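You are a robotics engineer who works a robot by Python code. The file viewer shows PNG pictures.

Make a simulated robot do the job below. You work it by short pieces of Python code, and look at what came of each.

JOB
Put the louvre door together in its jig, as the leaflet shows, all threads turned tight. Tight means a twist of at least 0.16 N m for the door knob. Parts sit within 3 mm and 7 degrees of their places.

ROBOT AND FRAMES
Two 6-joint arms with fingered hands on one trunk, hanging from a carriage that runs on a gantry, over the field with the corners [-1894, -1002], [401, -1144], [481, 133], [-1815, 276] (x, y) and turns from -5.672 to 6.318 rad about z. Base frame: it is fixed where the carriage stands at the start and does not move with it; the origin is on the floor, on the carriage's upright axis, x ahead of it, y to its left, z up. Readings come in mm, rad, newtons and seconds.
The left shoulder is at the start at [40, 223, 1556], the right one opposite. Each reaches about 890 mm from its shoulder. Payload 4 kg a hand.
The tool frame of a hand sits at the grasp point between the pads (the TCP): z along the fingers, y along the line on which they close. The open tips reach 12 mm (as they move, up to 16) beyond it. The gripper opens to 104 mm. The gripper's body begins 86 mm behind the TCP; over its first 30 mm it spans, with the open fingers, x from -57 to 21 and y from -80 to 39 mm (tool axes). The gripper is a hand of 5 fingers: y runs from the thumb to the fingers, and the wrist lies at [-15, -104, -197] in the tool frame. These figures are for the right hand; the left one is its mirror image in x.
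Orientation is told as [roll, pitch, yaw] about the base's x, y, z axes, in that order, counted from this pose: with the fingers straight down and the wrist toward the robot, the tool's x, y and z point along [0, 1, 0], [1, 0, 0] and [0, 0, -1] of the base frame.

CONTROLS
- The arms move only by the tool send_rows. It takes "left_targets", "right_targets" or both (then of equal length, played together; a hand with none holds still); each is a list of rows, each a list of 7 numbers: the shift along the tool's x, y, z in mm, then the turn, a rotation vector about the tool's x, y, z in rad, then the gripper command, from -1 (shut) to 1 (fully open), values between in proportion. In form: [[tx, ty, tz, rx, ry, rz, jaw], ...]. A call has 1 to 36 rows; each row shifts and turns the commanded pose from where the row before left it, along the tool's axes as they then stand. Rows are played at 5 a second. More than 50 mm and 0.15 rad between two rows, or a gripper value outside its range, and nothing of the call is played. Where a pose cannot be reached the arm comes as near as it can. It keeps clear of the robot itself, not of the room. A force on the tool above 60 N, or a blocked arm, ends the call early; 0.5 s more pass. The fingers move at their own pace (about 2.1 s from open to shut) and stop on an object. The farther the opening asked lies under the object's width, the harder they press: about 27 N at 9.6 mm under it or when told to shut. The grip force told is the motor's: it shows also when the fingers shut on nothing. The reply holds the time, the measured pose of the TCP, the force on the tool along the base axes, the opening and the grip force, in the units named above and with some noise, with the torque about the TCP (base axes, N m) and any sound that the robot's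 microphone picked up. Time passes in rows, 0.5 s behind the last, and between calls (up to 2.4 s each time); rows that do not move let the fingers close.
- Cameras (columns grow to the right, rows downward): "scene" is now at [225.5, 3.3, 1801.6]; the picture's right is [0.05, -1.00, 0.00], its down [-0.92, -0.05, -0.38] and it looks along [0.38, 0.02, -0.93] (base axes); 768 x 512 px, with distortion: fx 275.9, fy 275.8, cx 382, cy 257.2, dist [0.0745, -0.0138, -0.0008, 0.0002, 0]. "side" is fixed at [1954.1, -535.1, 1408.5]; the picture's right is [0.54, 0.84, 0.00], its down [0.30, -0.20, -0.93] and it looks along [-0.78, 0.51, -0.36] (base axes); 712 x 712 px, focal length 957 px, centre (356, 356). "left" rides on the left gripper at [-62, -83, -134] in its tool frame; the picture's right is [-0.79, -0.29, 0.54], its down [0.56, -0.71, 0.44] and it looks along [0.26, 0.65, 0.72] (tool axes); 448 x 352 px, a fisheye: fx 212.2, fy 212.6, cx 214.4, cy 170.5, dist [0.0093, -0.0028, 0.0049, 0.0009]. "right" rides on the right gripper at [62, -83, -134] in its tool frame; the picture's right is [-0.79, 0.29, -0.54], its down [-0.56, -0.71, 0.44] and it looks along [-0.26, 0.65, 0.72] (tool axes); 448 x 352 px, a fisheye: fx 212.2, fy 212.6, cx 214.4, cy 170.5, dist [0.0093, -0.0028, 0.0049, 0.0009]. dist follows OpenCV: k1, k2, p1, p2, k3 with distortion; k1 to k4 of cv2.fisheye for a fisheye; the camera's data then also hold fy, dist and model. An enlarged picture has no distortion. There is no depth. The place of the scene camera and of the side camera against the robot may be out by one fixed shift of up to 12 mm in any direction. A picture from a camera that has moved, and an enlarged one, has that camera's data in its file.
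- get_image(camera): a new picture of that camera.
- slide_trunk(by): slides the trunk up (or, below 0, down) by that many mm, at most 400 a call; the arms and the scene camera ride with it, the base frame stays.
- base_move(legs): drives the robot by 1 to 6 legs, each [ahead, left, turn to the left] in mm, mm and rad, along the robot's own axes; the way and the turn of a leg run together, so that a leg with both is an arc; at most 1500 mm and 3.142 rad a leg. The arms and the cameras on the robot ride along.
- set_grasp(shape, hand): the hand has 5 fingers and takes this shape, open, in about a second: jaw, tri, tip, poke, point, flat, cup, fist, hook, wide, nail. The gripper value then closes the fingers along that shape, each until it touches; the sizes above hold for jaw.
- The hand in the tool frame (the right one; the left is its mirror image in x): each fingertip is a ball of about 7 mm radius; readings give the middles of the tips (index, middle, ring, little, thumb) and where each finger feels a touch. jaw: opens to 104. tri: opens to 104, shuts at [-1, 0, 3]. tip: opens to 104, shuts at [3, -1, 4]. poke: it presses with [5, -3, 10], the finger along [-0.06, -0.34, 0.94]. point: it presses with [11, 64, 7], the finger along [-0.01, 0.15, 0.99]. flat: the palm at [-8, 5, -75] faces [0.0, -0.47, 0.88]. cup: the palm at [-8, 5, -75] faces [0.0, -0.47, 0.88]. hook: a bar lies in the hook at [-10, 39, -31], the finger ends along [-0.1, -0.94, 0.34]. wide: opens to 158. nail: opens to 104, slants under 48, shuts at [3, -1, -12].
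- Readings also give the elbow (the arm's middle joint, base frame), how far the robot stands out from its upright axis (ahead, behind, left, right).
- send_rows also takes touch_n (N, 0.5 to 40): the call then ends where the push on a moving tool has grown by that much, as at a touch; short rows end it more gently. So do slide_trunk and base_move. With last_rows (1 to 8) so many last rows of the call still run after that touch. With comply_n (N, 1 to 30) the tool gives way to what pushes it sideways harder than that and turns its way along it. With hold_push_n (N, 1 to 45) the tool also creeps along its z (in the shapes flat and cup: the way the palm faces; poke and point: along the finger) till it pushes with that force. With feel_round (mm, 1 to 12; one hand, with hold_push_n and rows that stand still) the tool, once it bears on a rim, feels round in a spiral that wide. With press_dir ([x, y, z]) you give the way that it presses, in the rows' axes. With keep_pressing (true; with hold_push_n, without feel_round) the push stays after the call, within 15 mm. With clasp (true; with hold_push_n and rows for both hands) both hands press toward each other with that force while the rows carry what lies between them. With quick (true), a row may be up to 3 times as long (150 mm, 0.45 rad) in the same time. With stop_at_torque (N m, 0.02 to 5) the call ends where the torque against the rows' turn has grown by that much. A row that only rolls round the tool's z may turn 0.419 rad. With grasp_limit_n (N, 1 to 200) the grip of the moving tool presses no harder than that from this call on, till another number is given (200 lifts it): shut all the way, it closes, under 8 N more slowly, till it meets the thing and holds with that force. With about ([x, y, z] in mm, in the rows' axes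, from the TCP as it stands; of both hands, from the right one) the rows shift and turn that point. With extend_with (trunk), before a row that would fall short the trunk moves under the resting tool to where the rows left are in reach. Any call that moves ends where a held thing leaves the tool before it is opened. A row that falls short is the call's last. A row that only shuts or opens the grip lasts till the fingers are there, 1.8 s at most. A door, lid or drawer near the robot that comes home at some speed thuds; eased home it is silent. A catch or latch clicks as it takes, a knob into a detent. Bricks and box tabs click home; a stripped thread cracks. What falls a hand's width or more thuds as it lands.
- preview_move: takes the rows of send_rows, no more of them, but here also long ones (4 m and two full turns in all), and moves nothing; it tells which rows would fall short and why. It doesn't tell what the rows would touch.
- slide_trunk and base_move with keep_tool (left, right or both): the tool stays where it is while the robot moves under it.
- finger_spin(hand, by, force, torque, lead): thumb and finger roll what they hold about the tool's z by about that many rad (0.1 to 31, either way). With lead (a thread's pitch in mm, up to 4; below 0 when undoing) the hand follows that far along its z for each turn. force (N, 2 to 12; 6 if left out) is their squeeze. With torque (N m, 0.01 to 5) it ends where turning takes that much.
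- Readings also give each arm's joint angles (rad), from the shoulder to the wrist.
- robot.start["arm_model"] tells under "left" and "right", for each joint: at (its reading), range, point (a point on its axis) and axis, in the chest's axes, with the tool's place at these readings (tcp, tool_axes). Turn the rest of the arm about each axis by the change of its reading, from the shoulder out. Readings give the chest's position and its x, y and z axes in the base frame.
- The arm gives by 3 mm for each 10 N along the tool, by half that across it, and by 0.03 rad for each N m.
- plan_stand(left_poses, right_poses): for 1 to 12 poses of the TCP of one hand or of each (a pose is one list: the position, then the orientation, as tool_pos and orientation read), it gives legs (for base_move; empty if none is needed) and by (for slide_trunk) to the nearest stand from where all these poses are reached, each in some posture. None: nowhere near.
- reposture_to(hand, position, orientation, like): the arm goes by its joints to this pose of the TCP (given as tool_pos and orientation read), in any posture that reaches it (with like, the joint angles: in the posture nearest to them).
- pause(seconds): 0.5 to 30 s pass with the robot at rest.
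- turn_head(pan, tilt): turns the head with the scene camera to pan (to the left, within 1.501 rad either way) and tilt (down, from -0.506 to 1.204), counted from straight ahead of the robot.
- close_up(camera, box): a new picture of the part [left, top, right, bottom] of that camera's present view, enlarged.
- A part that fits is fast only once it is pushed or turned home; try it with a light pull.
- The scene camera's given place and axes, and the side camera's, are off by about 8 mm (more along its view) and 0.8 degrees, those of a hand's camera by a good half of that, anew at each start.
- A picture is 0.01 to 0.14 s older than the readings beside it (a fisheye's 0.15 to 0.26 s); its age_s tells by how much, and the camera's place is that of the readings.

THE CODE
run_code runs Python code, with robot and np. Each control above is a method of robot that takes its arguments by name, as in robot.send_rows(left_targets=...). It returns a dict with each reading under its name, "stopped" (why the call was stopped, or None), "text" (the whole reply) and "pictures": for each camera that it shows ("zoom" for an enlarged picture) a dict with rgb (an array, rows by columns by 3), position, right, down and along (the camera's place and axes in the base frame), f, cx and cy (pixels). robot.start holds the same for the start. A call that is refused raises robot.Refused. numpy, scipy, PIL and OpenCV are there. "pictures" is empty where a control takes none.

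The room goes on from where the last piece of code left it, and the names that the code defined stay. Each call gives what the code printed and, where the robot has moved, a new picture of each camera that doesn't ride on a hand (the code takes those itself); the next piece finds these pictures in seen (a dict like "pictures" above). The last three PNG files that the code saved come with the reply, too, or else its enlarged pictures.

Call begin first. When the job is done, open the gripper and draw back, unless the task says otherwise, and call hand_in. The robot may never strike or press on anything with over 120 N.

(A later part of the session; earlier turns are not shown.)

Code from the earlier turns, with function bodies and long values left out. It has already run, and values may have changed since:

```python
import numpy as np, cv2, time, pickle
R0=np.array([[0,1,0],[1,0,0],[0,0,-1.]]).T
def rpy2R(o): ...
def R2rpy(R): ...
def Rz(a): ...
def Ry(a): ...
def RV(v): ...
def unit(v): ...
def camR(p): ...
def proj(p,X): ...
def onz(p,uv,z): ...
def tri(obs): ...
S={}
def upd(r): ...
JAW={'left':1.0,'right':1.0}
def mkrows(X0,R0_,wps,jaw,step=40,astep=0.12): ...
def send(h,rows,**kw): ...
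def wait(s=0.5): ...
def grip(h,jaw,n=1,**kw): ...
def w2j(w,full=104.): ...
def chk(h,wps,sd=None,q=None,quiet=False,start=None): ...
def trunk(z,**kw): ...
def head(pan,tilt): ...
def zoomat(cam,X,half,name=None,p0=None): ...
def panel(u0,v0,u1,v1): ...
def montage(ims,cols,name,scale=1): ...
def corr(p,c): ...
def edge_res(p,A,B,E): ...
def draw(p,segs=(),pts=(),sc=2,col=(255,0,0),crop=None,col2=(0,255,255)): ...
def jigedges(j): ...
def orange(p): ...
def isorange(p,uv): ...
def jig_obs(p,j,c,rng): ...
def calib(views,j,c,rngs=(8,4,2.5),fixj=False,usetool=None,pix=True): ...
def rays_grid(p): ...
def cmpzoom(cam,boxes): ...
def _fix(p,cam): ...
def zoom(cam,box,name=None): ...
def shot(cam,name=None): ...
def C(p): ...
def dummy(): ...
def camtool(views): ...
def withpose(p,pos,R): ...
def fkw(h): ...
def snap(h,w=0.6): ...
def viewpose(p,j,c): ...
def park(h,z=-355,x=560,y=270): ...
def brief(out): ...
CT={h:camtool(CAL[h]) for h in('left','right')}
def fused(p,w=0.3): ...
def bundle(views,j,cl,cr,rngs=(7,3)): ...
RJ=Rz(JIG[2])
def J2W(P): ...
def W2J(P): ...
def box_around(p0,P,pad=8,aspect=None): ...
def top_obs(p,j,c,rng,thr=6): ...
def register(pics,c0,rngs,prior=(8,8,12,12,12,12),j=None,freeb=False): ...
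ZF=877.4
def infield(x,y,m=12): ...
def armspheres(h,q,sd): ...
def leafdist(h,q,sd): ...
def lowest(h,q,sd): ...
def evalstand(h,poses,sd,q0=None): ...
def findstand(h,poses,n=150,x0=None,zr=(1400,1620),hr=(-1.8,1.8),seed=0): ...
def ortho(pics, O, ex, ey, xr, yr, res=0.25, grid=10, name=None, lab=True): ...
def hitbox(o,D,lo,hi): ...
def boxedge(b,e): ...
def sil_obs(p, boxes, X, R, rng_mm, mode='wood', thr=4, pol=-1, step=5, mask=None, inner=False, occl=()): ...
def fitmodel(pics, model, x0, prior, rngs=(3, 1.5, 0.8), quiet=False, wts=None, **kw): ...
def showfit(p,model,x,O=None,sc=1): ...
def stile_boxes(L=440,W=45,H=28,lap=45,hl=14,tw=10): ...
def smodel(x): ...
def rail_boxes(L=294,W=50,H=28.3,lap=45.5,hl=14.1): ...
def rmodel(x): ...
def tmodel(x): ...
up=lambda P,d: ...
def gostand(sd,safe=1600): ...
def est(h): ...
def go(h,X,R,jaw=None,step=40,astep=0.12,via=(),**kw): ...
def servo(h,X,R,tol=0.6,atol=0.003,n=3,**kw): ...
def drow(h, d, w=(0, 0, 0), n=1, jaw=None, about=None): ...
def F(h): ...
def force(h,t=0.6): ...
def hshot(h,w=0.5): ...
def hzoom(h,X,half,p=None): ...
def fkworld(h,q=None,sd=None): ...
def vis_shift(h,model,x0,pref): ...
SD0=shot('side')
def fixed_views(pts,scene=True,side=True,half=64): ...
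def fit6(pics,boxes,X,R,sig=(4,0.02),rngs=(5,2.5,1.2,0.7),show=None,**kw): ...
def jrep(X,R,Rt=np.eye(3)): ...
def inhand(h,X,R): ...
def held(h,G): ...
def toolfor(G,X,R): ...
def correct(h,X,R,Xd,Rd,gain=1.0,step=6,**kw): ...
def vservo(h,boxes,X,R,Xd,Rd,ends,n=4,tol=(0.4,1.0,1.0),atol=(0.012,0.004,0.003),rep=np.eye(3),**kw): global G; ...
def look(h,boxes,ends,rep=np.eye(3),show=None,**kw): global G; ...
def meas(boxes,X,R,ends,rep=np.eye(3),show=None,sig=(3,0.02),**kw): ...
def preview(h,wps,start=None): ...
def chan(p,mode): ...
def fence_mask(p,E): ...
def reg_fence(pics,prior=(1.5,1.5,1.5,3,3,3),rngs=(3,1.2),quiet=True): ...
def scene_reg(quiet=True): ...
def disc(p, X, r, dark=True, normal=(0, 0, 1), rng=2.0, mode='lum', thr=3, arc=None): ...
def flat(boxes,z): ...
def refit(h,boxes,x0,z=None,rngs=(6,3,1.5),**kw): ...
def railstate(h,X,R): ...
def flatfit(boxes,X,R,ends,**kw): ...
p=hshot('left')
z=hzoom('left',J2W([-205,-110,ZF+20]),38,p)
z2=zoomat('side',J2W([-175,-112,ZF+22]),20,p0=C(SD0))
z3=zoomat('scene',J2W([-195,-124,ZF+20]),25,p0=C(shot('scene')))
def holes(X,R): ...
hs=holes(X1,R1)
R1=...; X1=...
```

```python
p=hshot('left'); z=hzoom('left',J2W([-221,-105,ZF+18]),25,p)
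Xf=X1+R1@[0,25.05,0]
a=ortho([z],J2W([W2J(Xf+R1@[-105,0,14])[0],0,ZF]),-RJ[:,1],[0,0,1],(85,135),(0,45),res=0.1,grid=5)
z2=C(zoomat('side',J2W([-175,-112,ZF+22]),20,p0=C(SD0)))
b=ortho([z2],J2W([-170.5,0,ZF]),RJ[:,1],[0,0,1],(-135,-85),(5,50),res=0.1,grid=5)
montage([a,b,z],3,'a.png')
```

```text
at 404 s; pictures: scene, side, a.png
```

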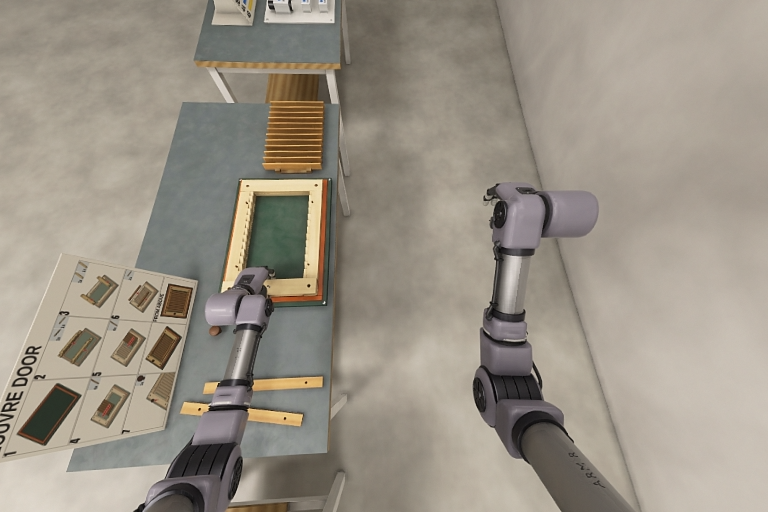

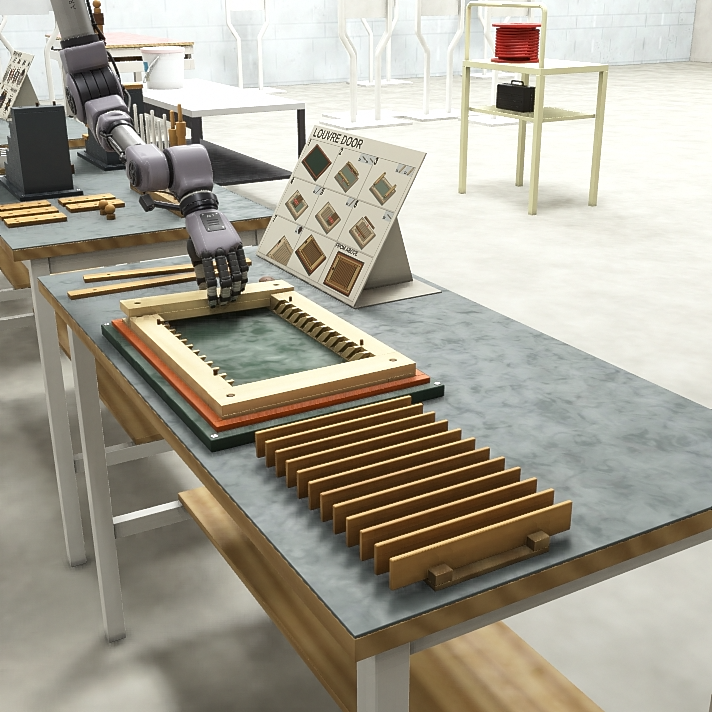

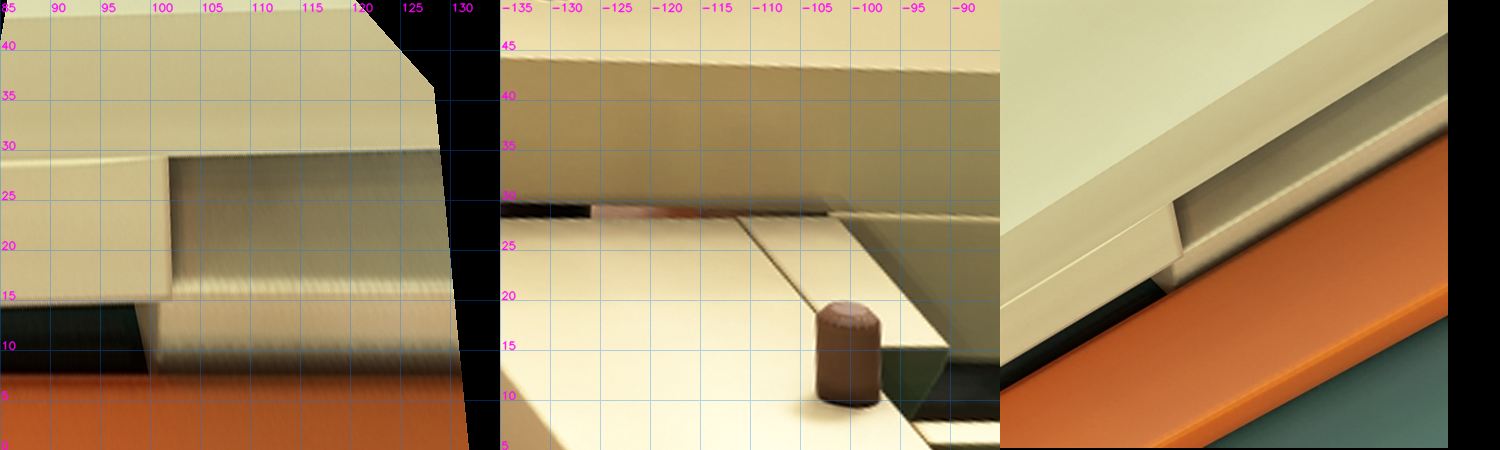

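```python
for i in range(4):
    r=send('left',drow('left',RJ@[0.15,0.9,0.3 if i==0 else 0],n=2)); X1,R1=railstate('left',X1,R1)
    if holes(X1,R1)[0][2]<28: break
dummy()
```

```text
holes [[-196.2, -124.8, 29.5], [-196.5, 123.1, 20.7]] F [-0.27 -0.37 -1.25] T [-0.1, 0.03, -0.01] n 324
  holes [[-195.3, -123.7, 23.7], [-196.2, 124.4, 26.1]] F [-0.74  0.05 -2.31] T [-0.02, 0.02, 0.02] n 324
at 407 s; pictures: scene, side, a.png
```

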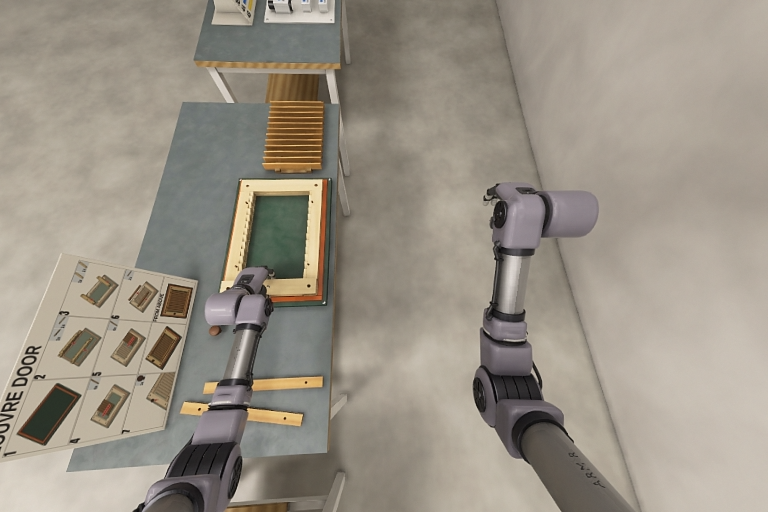

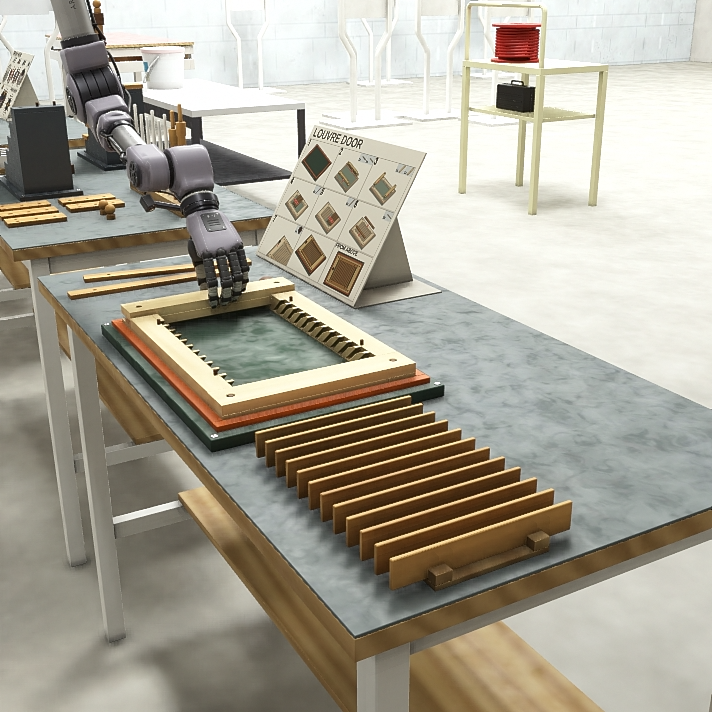

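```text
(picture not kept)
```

```python
r=send('left',drow('left',[0,0,-10.5],RJ@[-0.007,0,0],n=10),touch_n=6); print(r['stopped']); X1,R1=railstate('left',X1-[0,0,8],R1)
hs=holes(X1,R1)
if max(hs[0][2],hs[1][2])<22:
    grip('left',w2j(56),n=3); grip('left',w2j(72),n=3); print(S['left_width'],force('left'))
    send('left',drow('left',[0,0,70],n=6),touch_n=4)
    X1,R1=railstate('left',X1,R1)
montage([zoomat('side',J2W([-195,a,ZF+20]),45,p0=C(SD0)) for a in(-110,110)],2,'a.png',0.75)
```

```text
None
  holes [[-195.4, -123.6, 14.1], [-196.0, 124.5, 15.3]] F [-1.04 -0.65 -2.5 ] T [0.01, 0.03, -0.03] n 266
72.0 (array([-0.22,  0.09,  0.03]), array([-0.04,  0.01, -0.02]))
  holes [[-195.4, -124.6, 14.1], [-196.2, 123.5, 14.2]] F [ 0.03 -0.22 -0.02] T [0.0, -0.01, 0.01] n 289
at 417 s; pictures: scene, side, a.png
```

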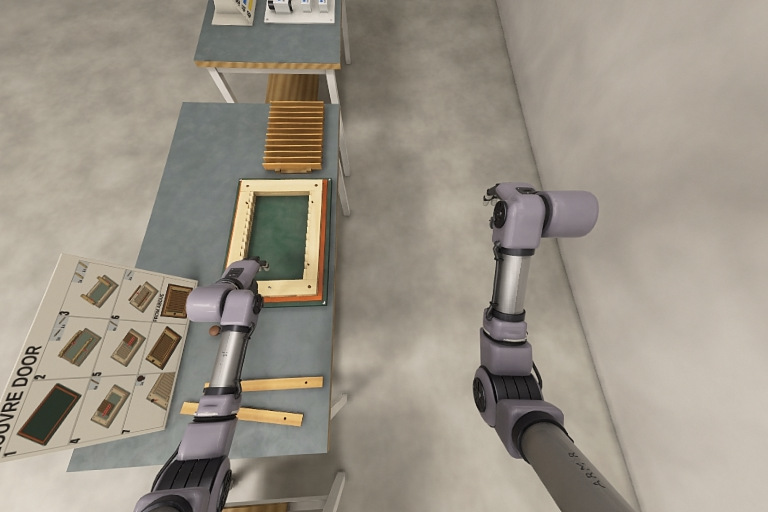

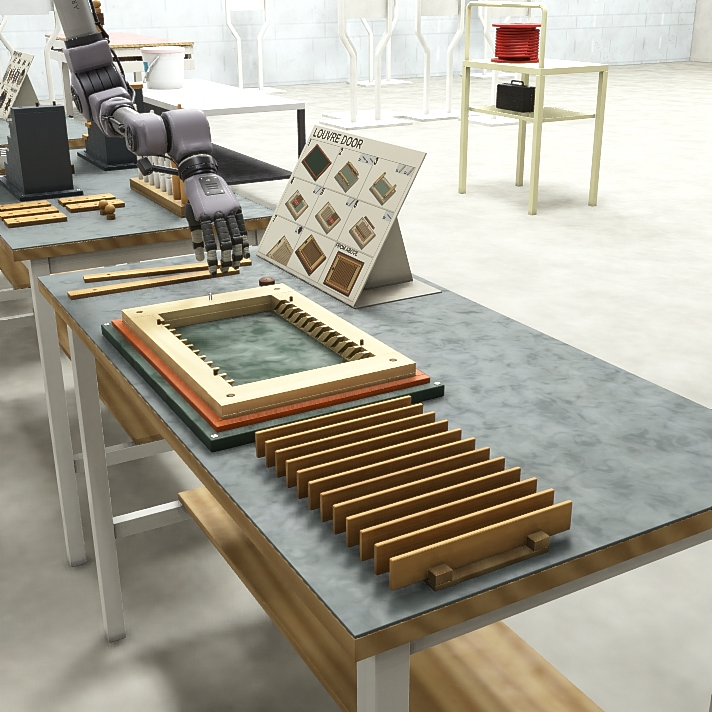

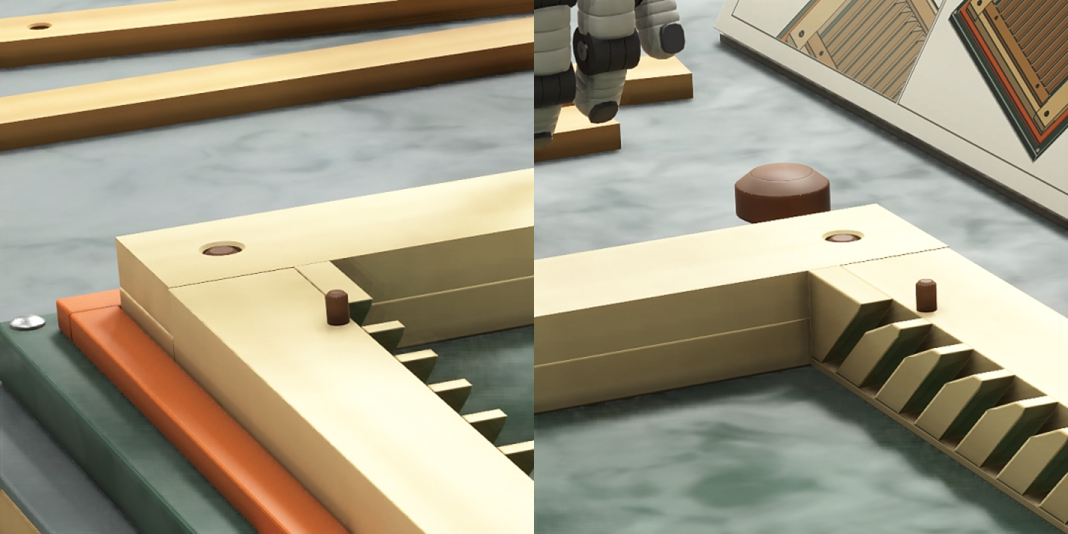

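```python
XK1,RK1=X1,R1
park('left')
gostand([440,-150,-0.3,1600])
wait()
sc,c=scene_reg(False)
zq=[corr(zoomat('scene',X,64,p0=corr(sc,c)),c) for X in ([1090,30,890],[1230,30,890])]
zs_=[C(zoomat('side',X,59,p0=C(SD0))) for X in ([1290,-90,885],[1290,110,885],[1050,-70,885],[1050,130,885])]
montage(zs_[:2],2,'a.png',0.8)
ortho(zq,[0,0,899],[1,0,0],[0,1,0],(990,1350),(-130,170),res=0.4,grid=20,name='b.png');
```

```text
trunk >  [  40.    -219.1     -0.094 1599.7  ] 
  drive >  [ 445.7   -153.4     -0.304 1598.9  ] 
  trunk >  [ 445.8   -153.5     -0.304 1598.9  ] 
reg [ 2.31  2.02  2.92  2.13 -3.07  0.72] [(0, 0, 0, 66), (0, 1, 1, 19), (1, 1, 1, 40), (2, 1, 0, 3), (0, 0, 0, 50), (0, 1, 1, 12), (1, 1, 0, 63), (2, 0, 0, 3)] mad 0.08588940552271798
at 425 s; pictures: scene, side, a.png, b.png
```

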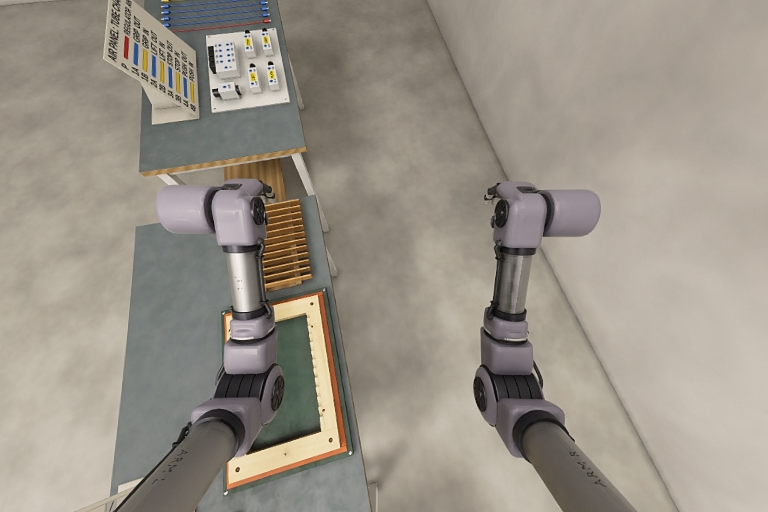

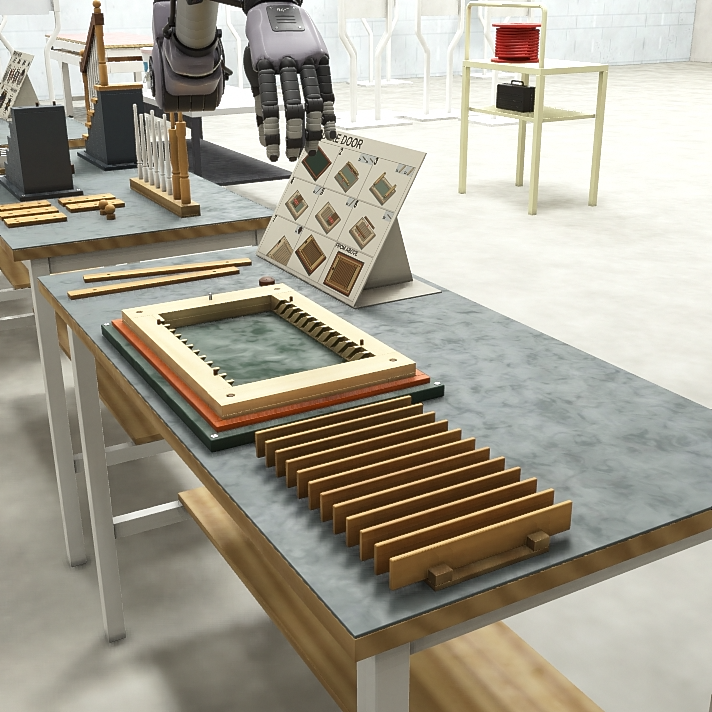

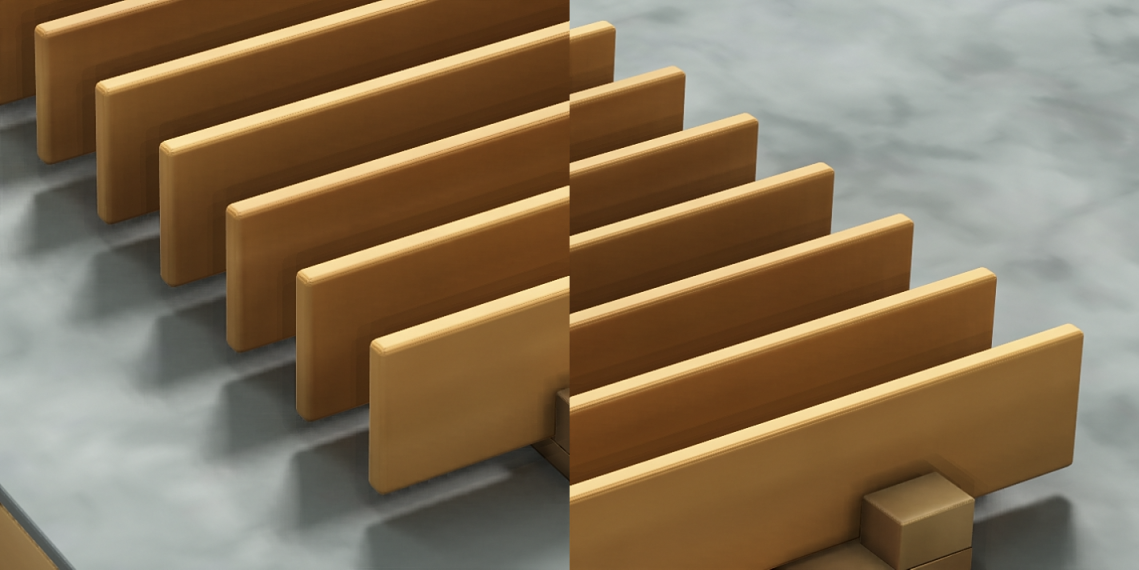

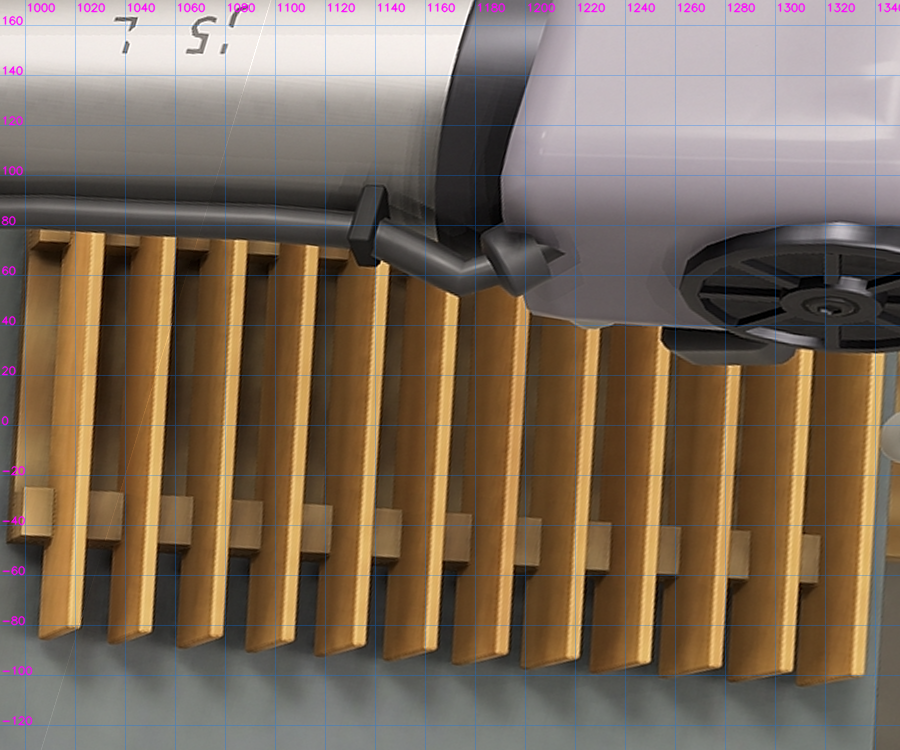

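```python
def rack_model(x):
    L,T,H,pt=x[4:8]
    bx=[((i*pt-T/2,-L/2,0),(i*pt+T/2,L/2,H),1) for i in range(12)]
    bx+=[((-24,-68,-8),(11*pt+24,68,14),0)]
    return bx,np.array(x[:3]),Rz(x[3])
# rough triangulation of the last slat's corners
zA,zB=zs_[0],zs_[1]
Pn=tri([(zA,(380/0.8,345/0.8)),(zq[1],proj(zq[1],[1332,-100,899]))]); print(Pn)
ztop=Pn[0][2]
Pf=onz(zB,((1076-570)/0.8,328/0.8),ztop); print(Pf,np.linalg.norm(Pf-Pn[0]))
P0n=onz(zq[0],proj(zq[0],[1019.5,-80.5,899]),ztop); print(P0n)
pt=np.linalg.norm(Pn[0]-P0n)/11; yaw=np.arctan2(*(Pn[0]-P0n)[[1,0]]); c0=P0n+Rz(yaw)@[0,110.5,-32]; print(pt,yaw,c0)
xr,obs=fitmodel(zs_+zq,rack_model,[*c0,yaw,221,5,32,pt],[3,3,3,0.01,3,1,3,0.3],rngs=(2.5,1.5,0.8),mode='wood')
montage([showfit(zs_[i],rack_model,xr,obs[i]) for i in(0,3)],2,'a.png',0.8)
```

```text
(array([1333.365,  -98.821,  898.01 ]), array([1.131, 1.131]))
[1346.736  121.596  898.01 ] 220.8223675535006
[1019.874  -80.344  898.01 ]
28.548626213944374 -0.058870034060563375 [1026.375   29.964  866.01 ]
fit [1026.5449, 30.1277, 865.6653, -0.0614, 221.3835, 4.9668, 32.8252, 28.5885] n/mad [(56, 0.51), (75, 0.05), (64, 0.44), (57, 0.03), (197, 0.03), (249, 0.07)] sd [0.041, 0.035, 0.069, 0.0, 0.064, 0.06, 0.094, 0.006]
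at 425 s; pictures: a.png
```

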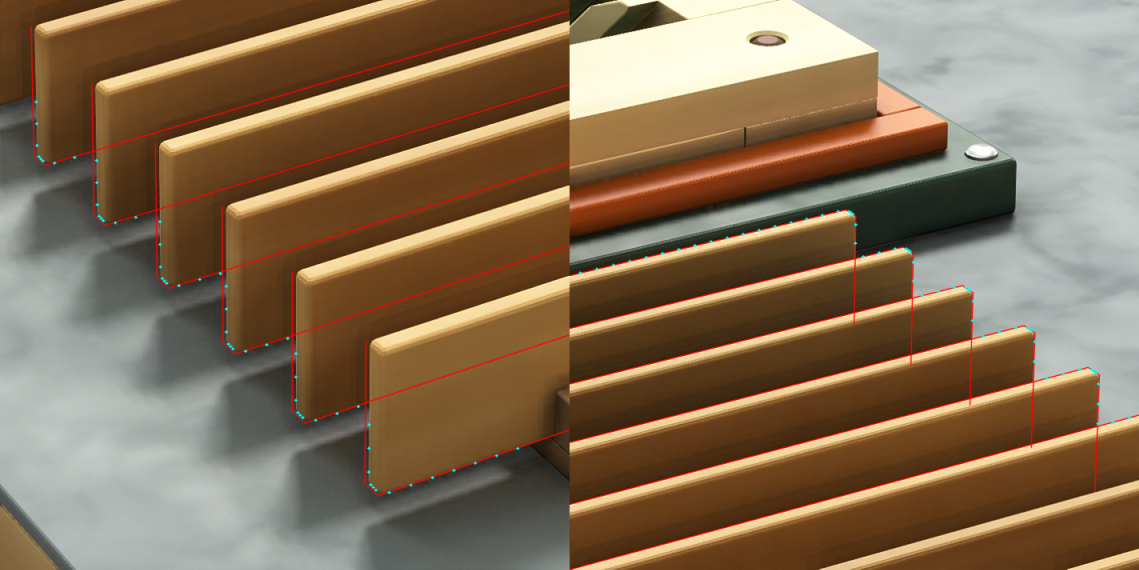

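```python
XR=xr.copy()
Xs=np.array([1000,100,1050.]); v=Xs-SD0['position']; psi=np.arctan2(-v[0],v[1]); print(psi)
Rs=rpy2R([0,0,psi]); v=unit(v); 
# tilt so that tool x lies along the view
ax=np.cross(Rs[:,0],v); Rs=RV(unit(ax)*np.arcsin(np.linalg.norm(ax)))@Rs; print(Rs[:,0]@v,R2rpy(Rs))
ok,_=chk('left',[(Xs,Rs)])
go('left',Xs,Rs)
ims=[]
for shp,w in(('jaw',12),('tip',12),('nail',12)):
    upd(robot.set_grasp(shape=shp,hand='left')); grip('left',w2j(w),n=4); wait()
    X,R=est('left'); print(shp,S['left_width'],S['left_fingertips'])
    z=C(zoomat('side',X-R[:,2]*45,75,p0=C(SD0)))
    ims.append(ortho([z],X,R[:,1],-R[:,2],(-70,60),(-20,110),res=0.3,grid=10))
montage(ims,3,'a.png')
```

```text
0.9834954775180988
0.9999999999999999 [-0.303  0.     0.983]
  q [-0.07  0.14  0.    1.55 -0.47 -1.08  1.57] err 0.0 marg 0.41 dq 0.13 elbow [ 571.   92. 1257.]
jaw 12.9 [[-7.2, 13.1, 4.3], [10.5, 12.9, 3.7], [27.6, 14.1, 0.2], [46.1, 14.0, -12.0], [0.2, -14.7, 3.1]]
tip 13.2 [[-7.4, 12.5, 3.7], [9.2, -4.3, -46.9], [25.9, -6.5, -55.0], [42.7, -11.0, -60.9], [-0.5, -13.2, 3.4]]
nail 11.3 [[-6.8, 12.0, -12.1], [9.2, -4.3, -46.9], [25.9, -6.5, -55.0], [41.4, -9.9, -62.5], [-1.0, -14.3, -13.2]]
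at 440 s; pictures: scene, side, a.png
```

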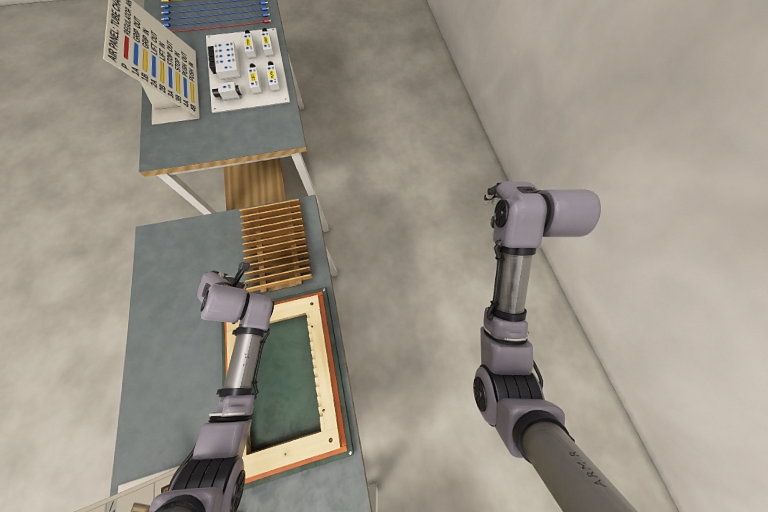

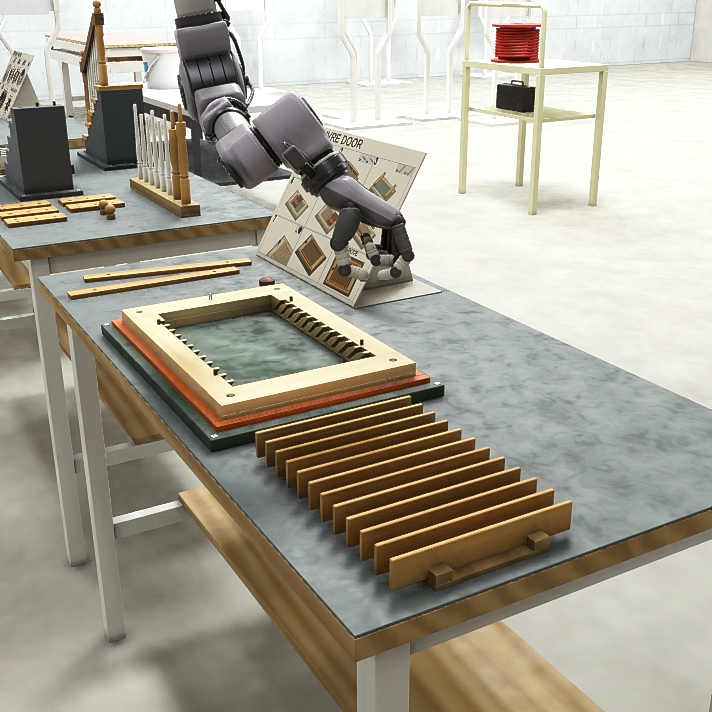

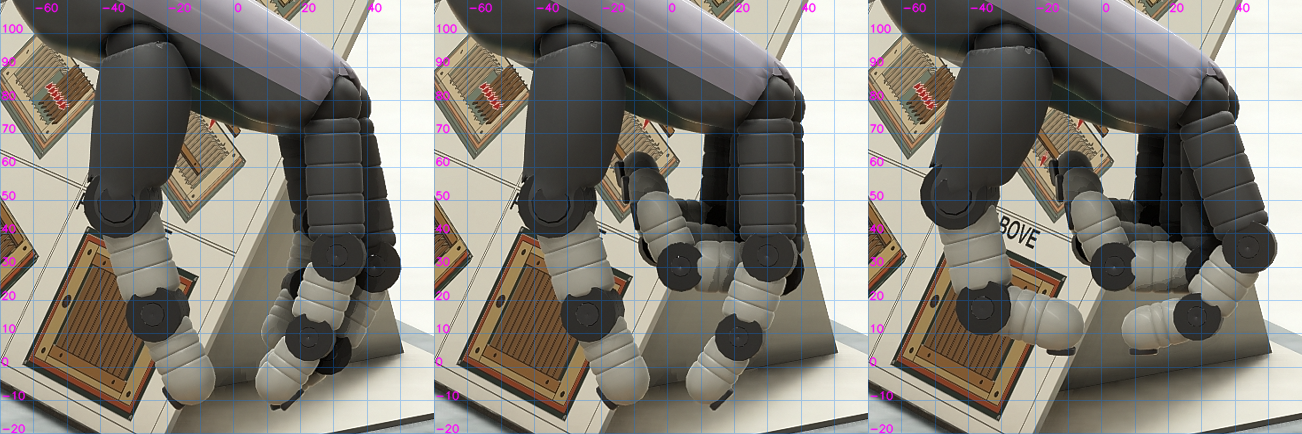

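```python
upd(robot.set_grasp(shape='jaw',hand='left')); JAW['left']=1.0
park('left')
AL=np.radians(41.5); SH=33.3; SLN=221.6; STK=5.0
SLB=[((-STK/2,-SLN/2,-SH/2),(STK/2,SLN/2,SH/2),1)]   # slat frame: x across, y along, z up (centre)
def slat_rack(i): 
    Rr=Rz(XR[3]); return np.array([XR[0],XR[1],XR[2]+XR[6]/2])+Rr@[i*XR[7],0,0],Rr
def pickpose(i,dep=3.5,dx=0):
    X,R=slat_rack(i); return X+R@[dx,0,SH/2-dep],R@R0
def Tpt(k): return np.array([-132.4+26.05*k,0,21.0])
def slat_at(k,d,al=AL,gap=0.6,y=0,dx=0):
    # slat with its lower nose corner d beyond the throat, lifted gap off the lower wall
    u=np.array([np.cos(AL),0,np.sin(AL)]); n=np.array([-np.sin(AL),0,np.cos(AL)])
    ua=np.array([np.cos(al),0,np.sin(al)]); na=np.array([-np.sin(al),0,np.cos(al)])
    c=Tpt(k)-d*u+gap*n+ua*SH/2+na*STK/2+[dx,y,ZF]
    return J2W(c),RJ@Ry(np.pi/2-al)
G0=(np.array([0,0,SH/2-3.5]),R0.T)
for i in(0,6,11):
    P=pickpose(i); findstand('left',[P,up(P,70)],n=80,zr=(1350,1620),x0=[440,-100,-0.6,1450])
for k in(0,11):
    Q=toolfor(G0,*slat_at(k,18)); Q2=toolfor(G0,*slat_at(k,-30)); findstand('left',[Q,Q2,up(Q2,60)],n=80,zr=(1450,1620),x0=[100+k*26,-200,-0.1,1550])
dummy()
```

```text
stand [ 264.75 -170.96   -0.54 1398.  ] score 0.68
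    [ 0.33  0.51  0.    1.13  0.27 -0.9   0.34]
    [ 0.31  0.59  0.    1.35  0.32 -1.09  0.4 ]
stand [ 393.6  -154.76   -0.76 1350.  ] score 0.68
    [ 0.09  0.84  0.    1.28  0.48 -0.91  0.62]
    [ 0.01  1.01  0.    1.46  0.59 -1.01  0.74]
stand [ 462.96   52.14   -1.26 1425.4 ] score 0.42
    [ 0.07  0.88  0.    0.74  0.48 -0.62  0.87]
    [-0.24  1.1   0.    1.1   0.61 -0.74  1.13]
stand [ 219.27 -340.06   -0.52 1589.83] score 0.74
    [-0.24  0.66  0.    1.04  0.85 -1.13  0.05]
    [-0.2   0.72  0.    1.08  0.87 -1.22  0.08]
    [-0.42  0.9   0.    1.39  1.03 -1.24  0.27]
stand [ 373.43   -2.7    -1.08 1620.  ] score 0.74
    [-0.16  0.55  0.    0.99  0.83 -1.1   0.59]
    [-0.14  0.63  0.    1.02  0.89 -1.17  0.59]
    [-0.34  0.78  0.    1.36  1.01 -1.22  0.79]
at 445 s; pictures: scene, side, a.png
```

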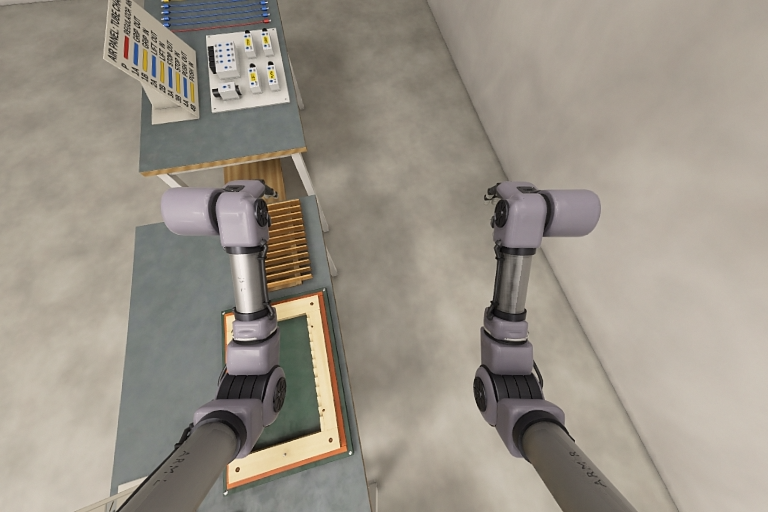

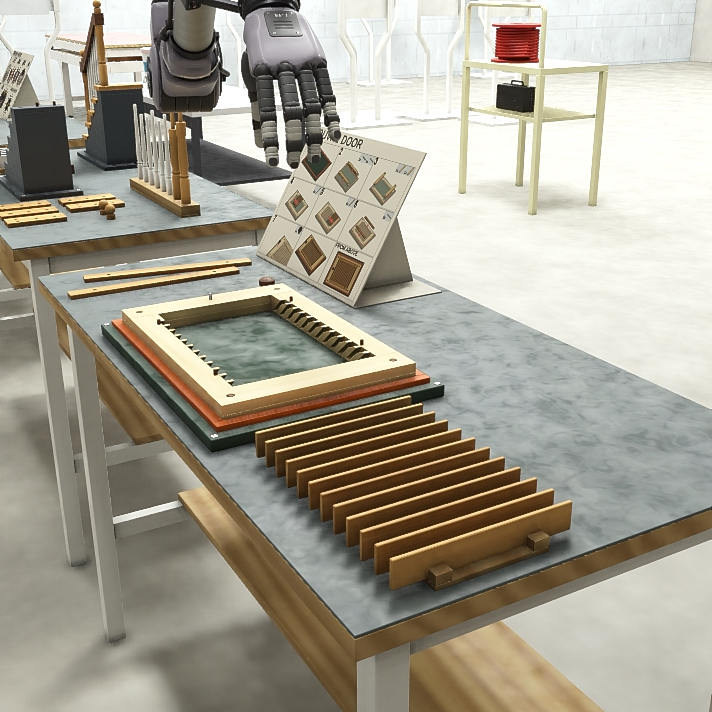

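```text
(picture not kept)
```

```python
PL=[]
for i in(11,5,0): P=pickpose(i); PL+=[P,up(P,60)]
sPick=findstand('left',PL,n=120,zr=(1380,1620),x0=[463,40,-1.2,1425])
QL=[]
for k in(0,11):
    Q=toolfor(G0,*slat_at(k,20)); Q2=toolfor(G0,*slat_at(k,-30,al=1.1)); QL+=[Q,up(Q2,50)]
sIns=findstand('left',QL,n=120,zr=(1450,1620),x0=[300,-150,-0.8,1600])
dummy()
```

```text
stand [ 467.07  118.43   -1.08 1386.74] score 0.36
    [ 0.57  0.63  0.    0.61  0.12 -0.78  0.71]
    [ 0.47  0.71  0.    0.92  0.2  -1.01  0.74]
    [-0.12  0.64  0.    1.6   0.05 -1.19  1.19]
    [-0.16  0.78  0.    1.78  0.17 -1.32  1.25]
    [-0.35  0.4   0.    1.97 -0.23 -1.35  1.23]
    [-0.36  0.51  0.    2.15 -0.14 -1.53  1.26]
stand [ 323.18  -56.65   -0.74 1572.38] score 0.36
    [-0.55  0.2   0.    1.73  0.32 -1.33  0.68]
    [-0.79  0.16  0.    2.13 -0.02 -1.22  0.81]
    [ 0.33  0.43  0.    0.68  0.52 -1.28  0.29]
    [-0.1   0.57  0.    1.52  0.47 -1.29  0.68]
at 445 s; pictures: a.png
```

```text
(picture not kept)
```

```python
lib11=r'''
def hshot(h,w=0.5):
    f=fused(snap(h,w)); R=camR(f)@CT[h][1].T; U,_,Vt=np.linalg.svd(R); R=U@Vt
    p=C(f); p['T']=(f['position']-R@CT[h][0],R); return p
def hzoom(h,X,half,p=None):
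    p=hshot(h,0) if p is None else p
    z=zoomat(h,X,half,p0=p); z=withpose(z,p['position'],camR(p)); z['T']=p['T']; return z
def rackfit(h,idx,quiet=True):
    # row of the slats idx, as seen by the hand camera; returns shift of the row and the picture
    p=hshot(h); X,R=slat_rack(idx[-1])
    z=hzoom(h,X+R@[-10,-95,8],45,p)
    def m(d):
        bx,X0,R0_=rack_model(np.r_[XR[:3]+d[:3],XR[3]+d[3],XR[4:]])
        return [(b[0],b[1],int(j in idx[-3:])) for j,b in enumerate(bx) if j in idx or j==12],X0,R0_
    d,obs=fitmodel([z,p],m,np.zeros(4),[3,3,1.0,0.004],rngs=(3,1.5,0.8),quiet=quiet,mode='R',inner=True)
    return d,p,z,m,obs
'''
open('lib11.py','w').write(lib11); exec(lib11)
def pickstand(i): return np.array([462-max(0,(11-i))*12,50,-1.15,1415+ (11-i)*5.])
def insstand(k): return np.array([225+19*k,-310,-0.58,1590.])
print([round(evalstand('left',[pickpose(i),up(pickpose(i),70)],pickstand(i))[0],2) for i in range(12)])
print([round(evalstand('left',[toolfor(G0,*slat_at(k,20)),up(toolfor(G0,*slat_at(k,-30,al=1.1)),60)],insstand(k))[0],2) for k in range(12)])
upd(robot.set_grasp(shape='tri',hand='left')); grip('left',w2j(10),n=4); print(S['left_width'],S['left_fingertips'])
gostand(pickstand(11))
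P=pickpose(11,3,1.0); chk('left',[up(P,100),up(P,18)]); preview('left',[up(P,100),up(P,18),P])
go('left',*up(P,19),via=[up(P,100)],step=30)
d,p,z,m,obs=rackfit('left',list(range(12)),quiet=False); print(p['T'][0]-P[0]-d[:3])
montage([showfit(z,m,d,obs[0]),draw(p,sc=1),cv2.resize(zoomat('side',P[0]+[0,0,10],59,p0=C(SD0))['rgb'],(448,448),interpolation=cv2.INTER_AREA)],3,'a.png')
```

```text
[np.float64(0.54), np.float64(0.57), np.float64(0.6), np.float64(0.61), np.float64(0.6), np.float64(0.59), np.float64(0.58), np.float64(0.57), np.float64(0.56), np.float64(0.54), np.float64(0.52), np.float64(0.44)]
[np.float64(0.13), np.float64(0.16), np.float64(0.18), np.float64(0.21), np.float64(0.24), np.float64(0.27), np.float64(0.3), np.float64(0.33), np.float64(0.37), np.float64(0.4), np.float64(0.43), np.float64(0.47)]
10.8 [[-6.3, 12.7, 4.0], [10.4, 11.8, 4.3], [26.0, -6.9, -56.2], [41.8, -10.0, -62.4], [-0.9, -12.2, 2.5]]
  drive >  [ 459.4     43.1     -1.126 1599.7  ] 
  trunk >  [ 458.6     44.6     -1.126 1414.5  ] 
  q [ 0.12  0.98  0.    1.1   0.5  -0.95  0.87] err 0.0 marg 0.47 dq 0.14 elbow [ 957.  180. 1226.]
  q [ 0.31  0.8   0.    0.75  0.37 -0.74  0.72] err 0.0 marg 0.71 dq 0.21 elbow [ 943.  119. 1195.]
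  preview: every row is in reach
left fingertips at the last pose, as now bent (base frame): [[1354.0, 2.0, 893.0], [1354.0, 19.0, 893.0], [1335.0, 36.0, 953.0], [1333.0, 53.0, 959.0], [1328.0, 11.0, 894.0]]
fit [-1.6066, 0.0244, -0.9312, 0.0014] n/mad [(74, 0.14), (261, 0.1)] sd [0.035, 0.107, 0.089, 0.0]
[ 3.434 -0.821 18.833]
at 460 s; pictures: scene, side, a.png
```

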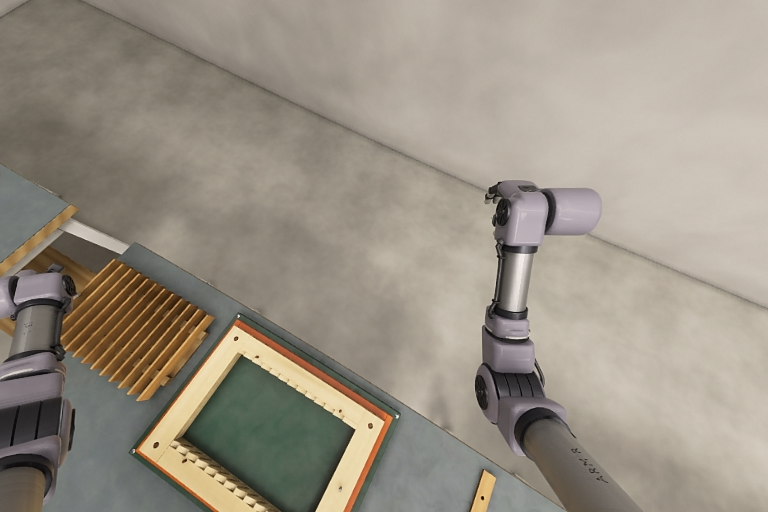

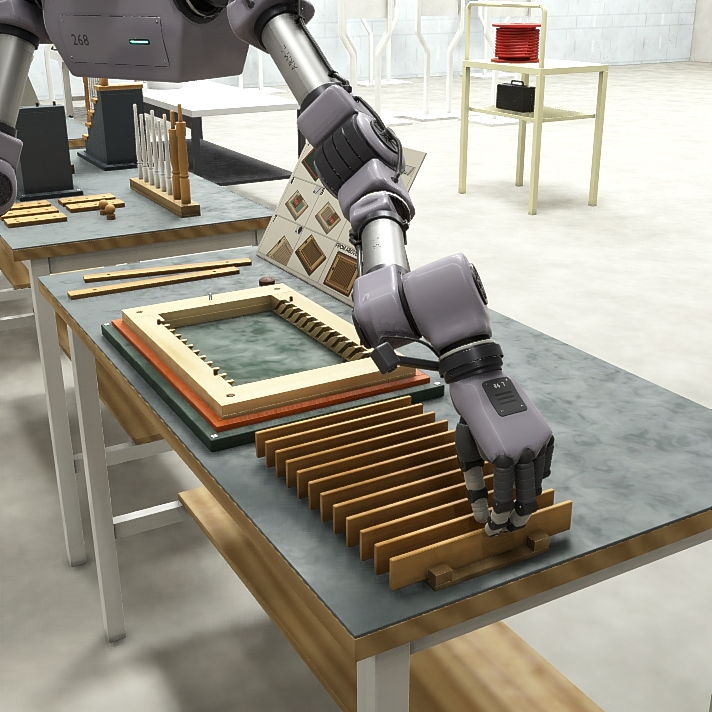

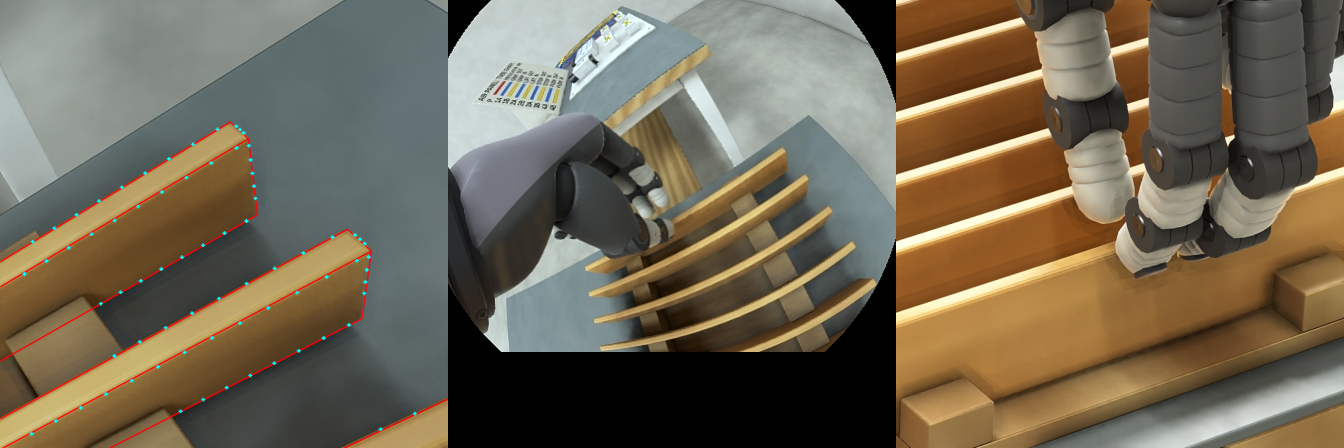

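```python
def align_pick(h,i,P,idx,hov=15):
    for it in range(4):
        d,p,z,m,obs=rackfit(h,idx); X,R=p['T']; e=P[0]+d[:3]+[0,0,hov]-X
        Rr=Rz(XR[3]); print('  off',np.round(Rr.T@e,1),'d',np.round(d,3),'n',fitmodel.n)
        if fitmodel.n<60: raise RuntimeError('poor rack fit')
        if abs((Rr.T@e)[0])<0.8 and abs(e[1])<2.5 and abs(e[2])<5: break
        send(h,mkrows(X,R,[(X+e*(1 if it==0 else 0.8),P[1] if it==0 else R)],JAW[h],3,0.05))
    return e+[0,0,-hov]
e=align_pick('left',11,P,list(range(12)))
r=send('left',drow('left',[0,0,e[2]],n=8),touch_n=2.5); print(r['stopped'],force('left'),S.get('left_touch'))
d,p,z,m,obs=rackfit('left',list(range(12))); print(p['T'][0]-P[0]-d[:3])
montage([showfit(z,m,d,obs[0]),hzoom('left',P[0],35,p),cv2.resize(zoomat('side',P[0]+[0,0,10],40,p0=C(SD0))['rgb'],(448,448),interpolation=cv2.INTER_AREA)],3,'a.png')
```

```text
off [-3.6  0.4 -3.9] d [-1.872 -0.163 -1.014  0.001] n 310
  off [ 4.9 -1.8 -0.9] d [ 1.724 -2.606 -0.455  0.001] n 162
  off [-4.   2.1 -1.4] d [-1.922 -0.57  -0.57   0.001] n 304
  off [-0.3  0.3 -0.8] d [-2.358 -0.107 -0.942  0.001] n 301
None (array([ 0.02, -0.07,  0.23]), array([-0.04, -0.01,  0.  ])) [[-7.7, 24.7, 4.5], [10.2, 23.3, 3.4], [28.0, 23.2, 0.2], None, [-0.7, -26.7, 3.0]]
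[-0.477 -0.573 -0.433]
at 468 s; pictures: scene, side, a.png
```

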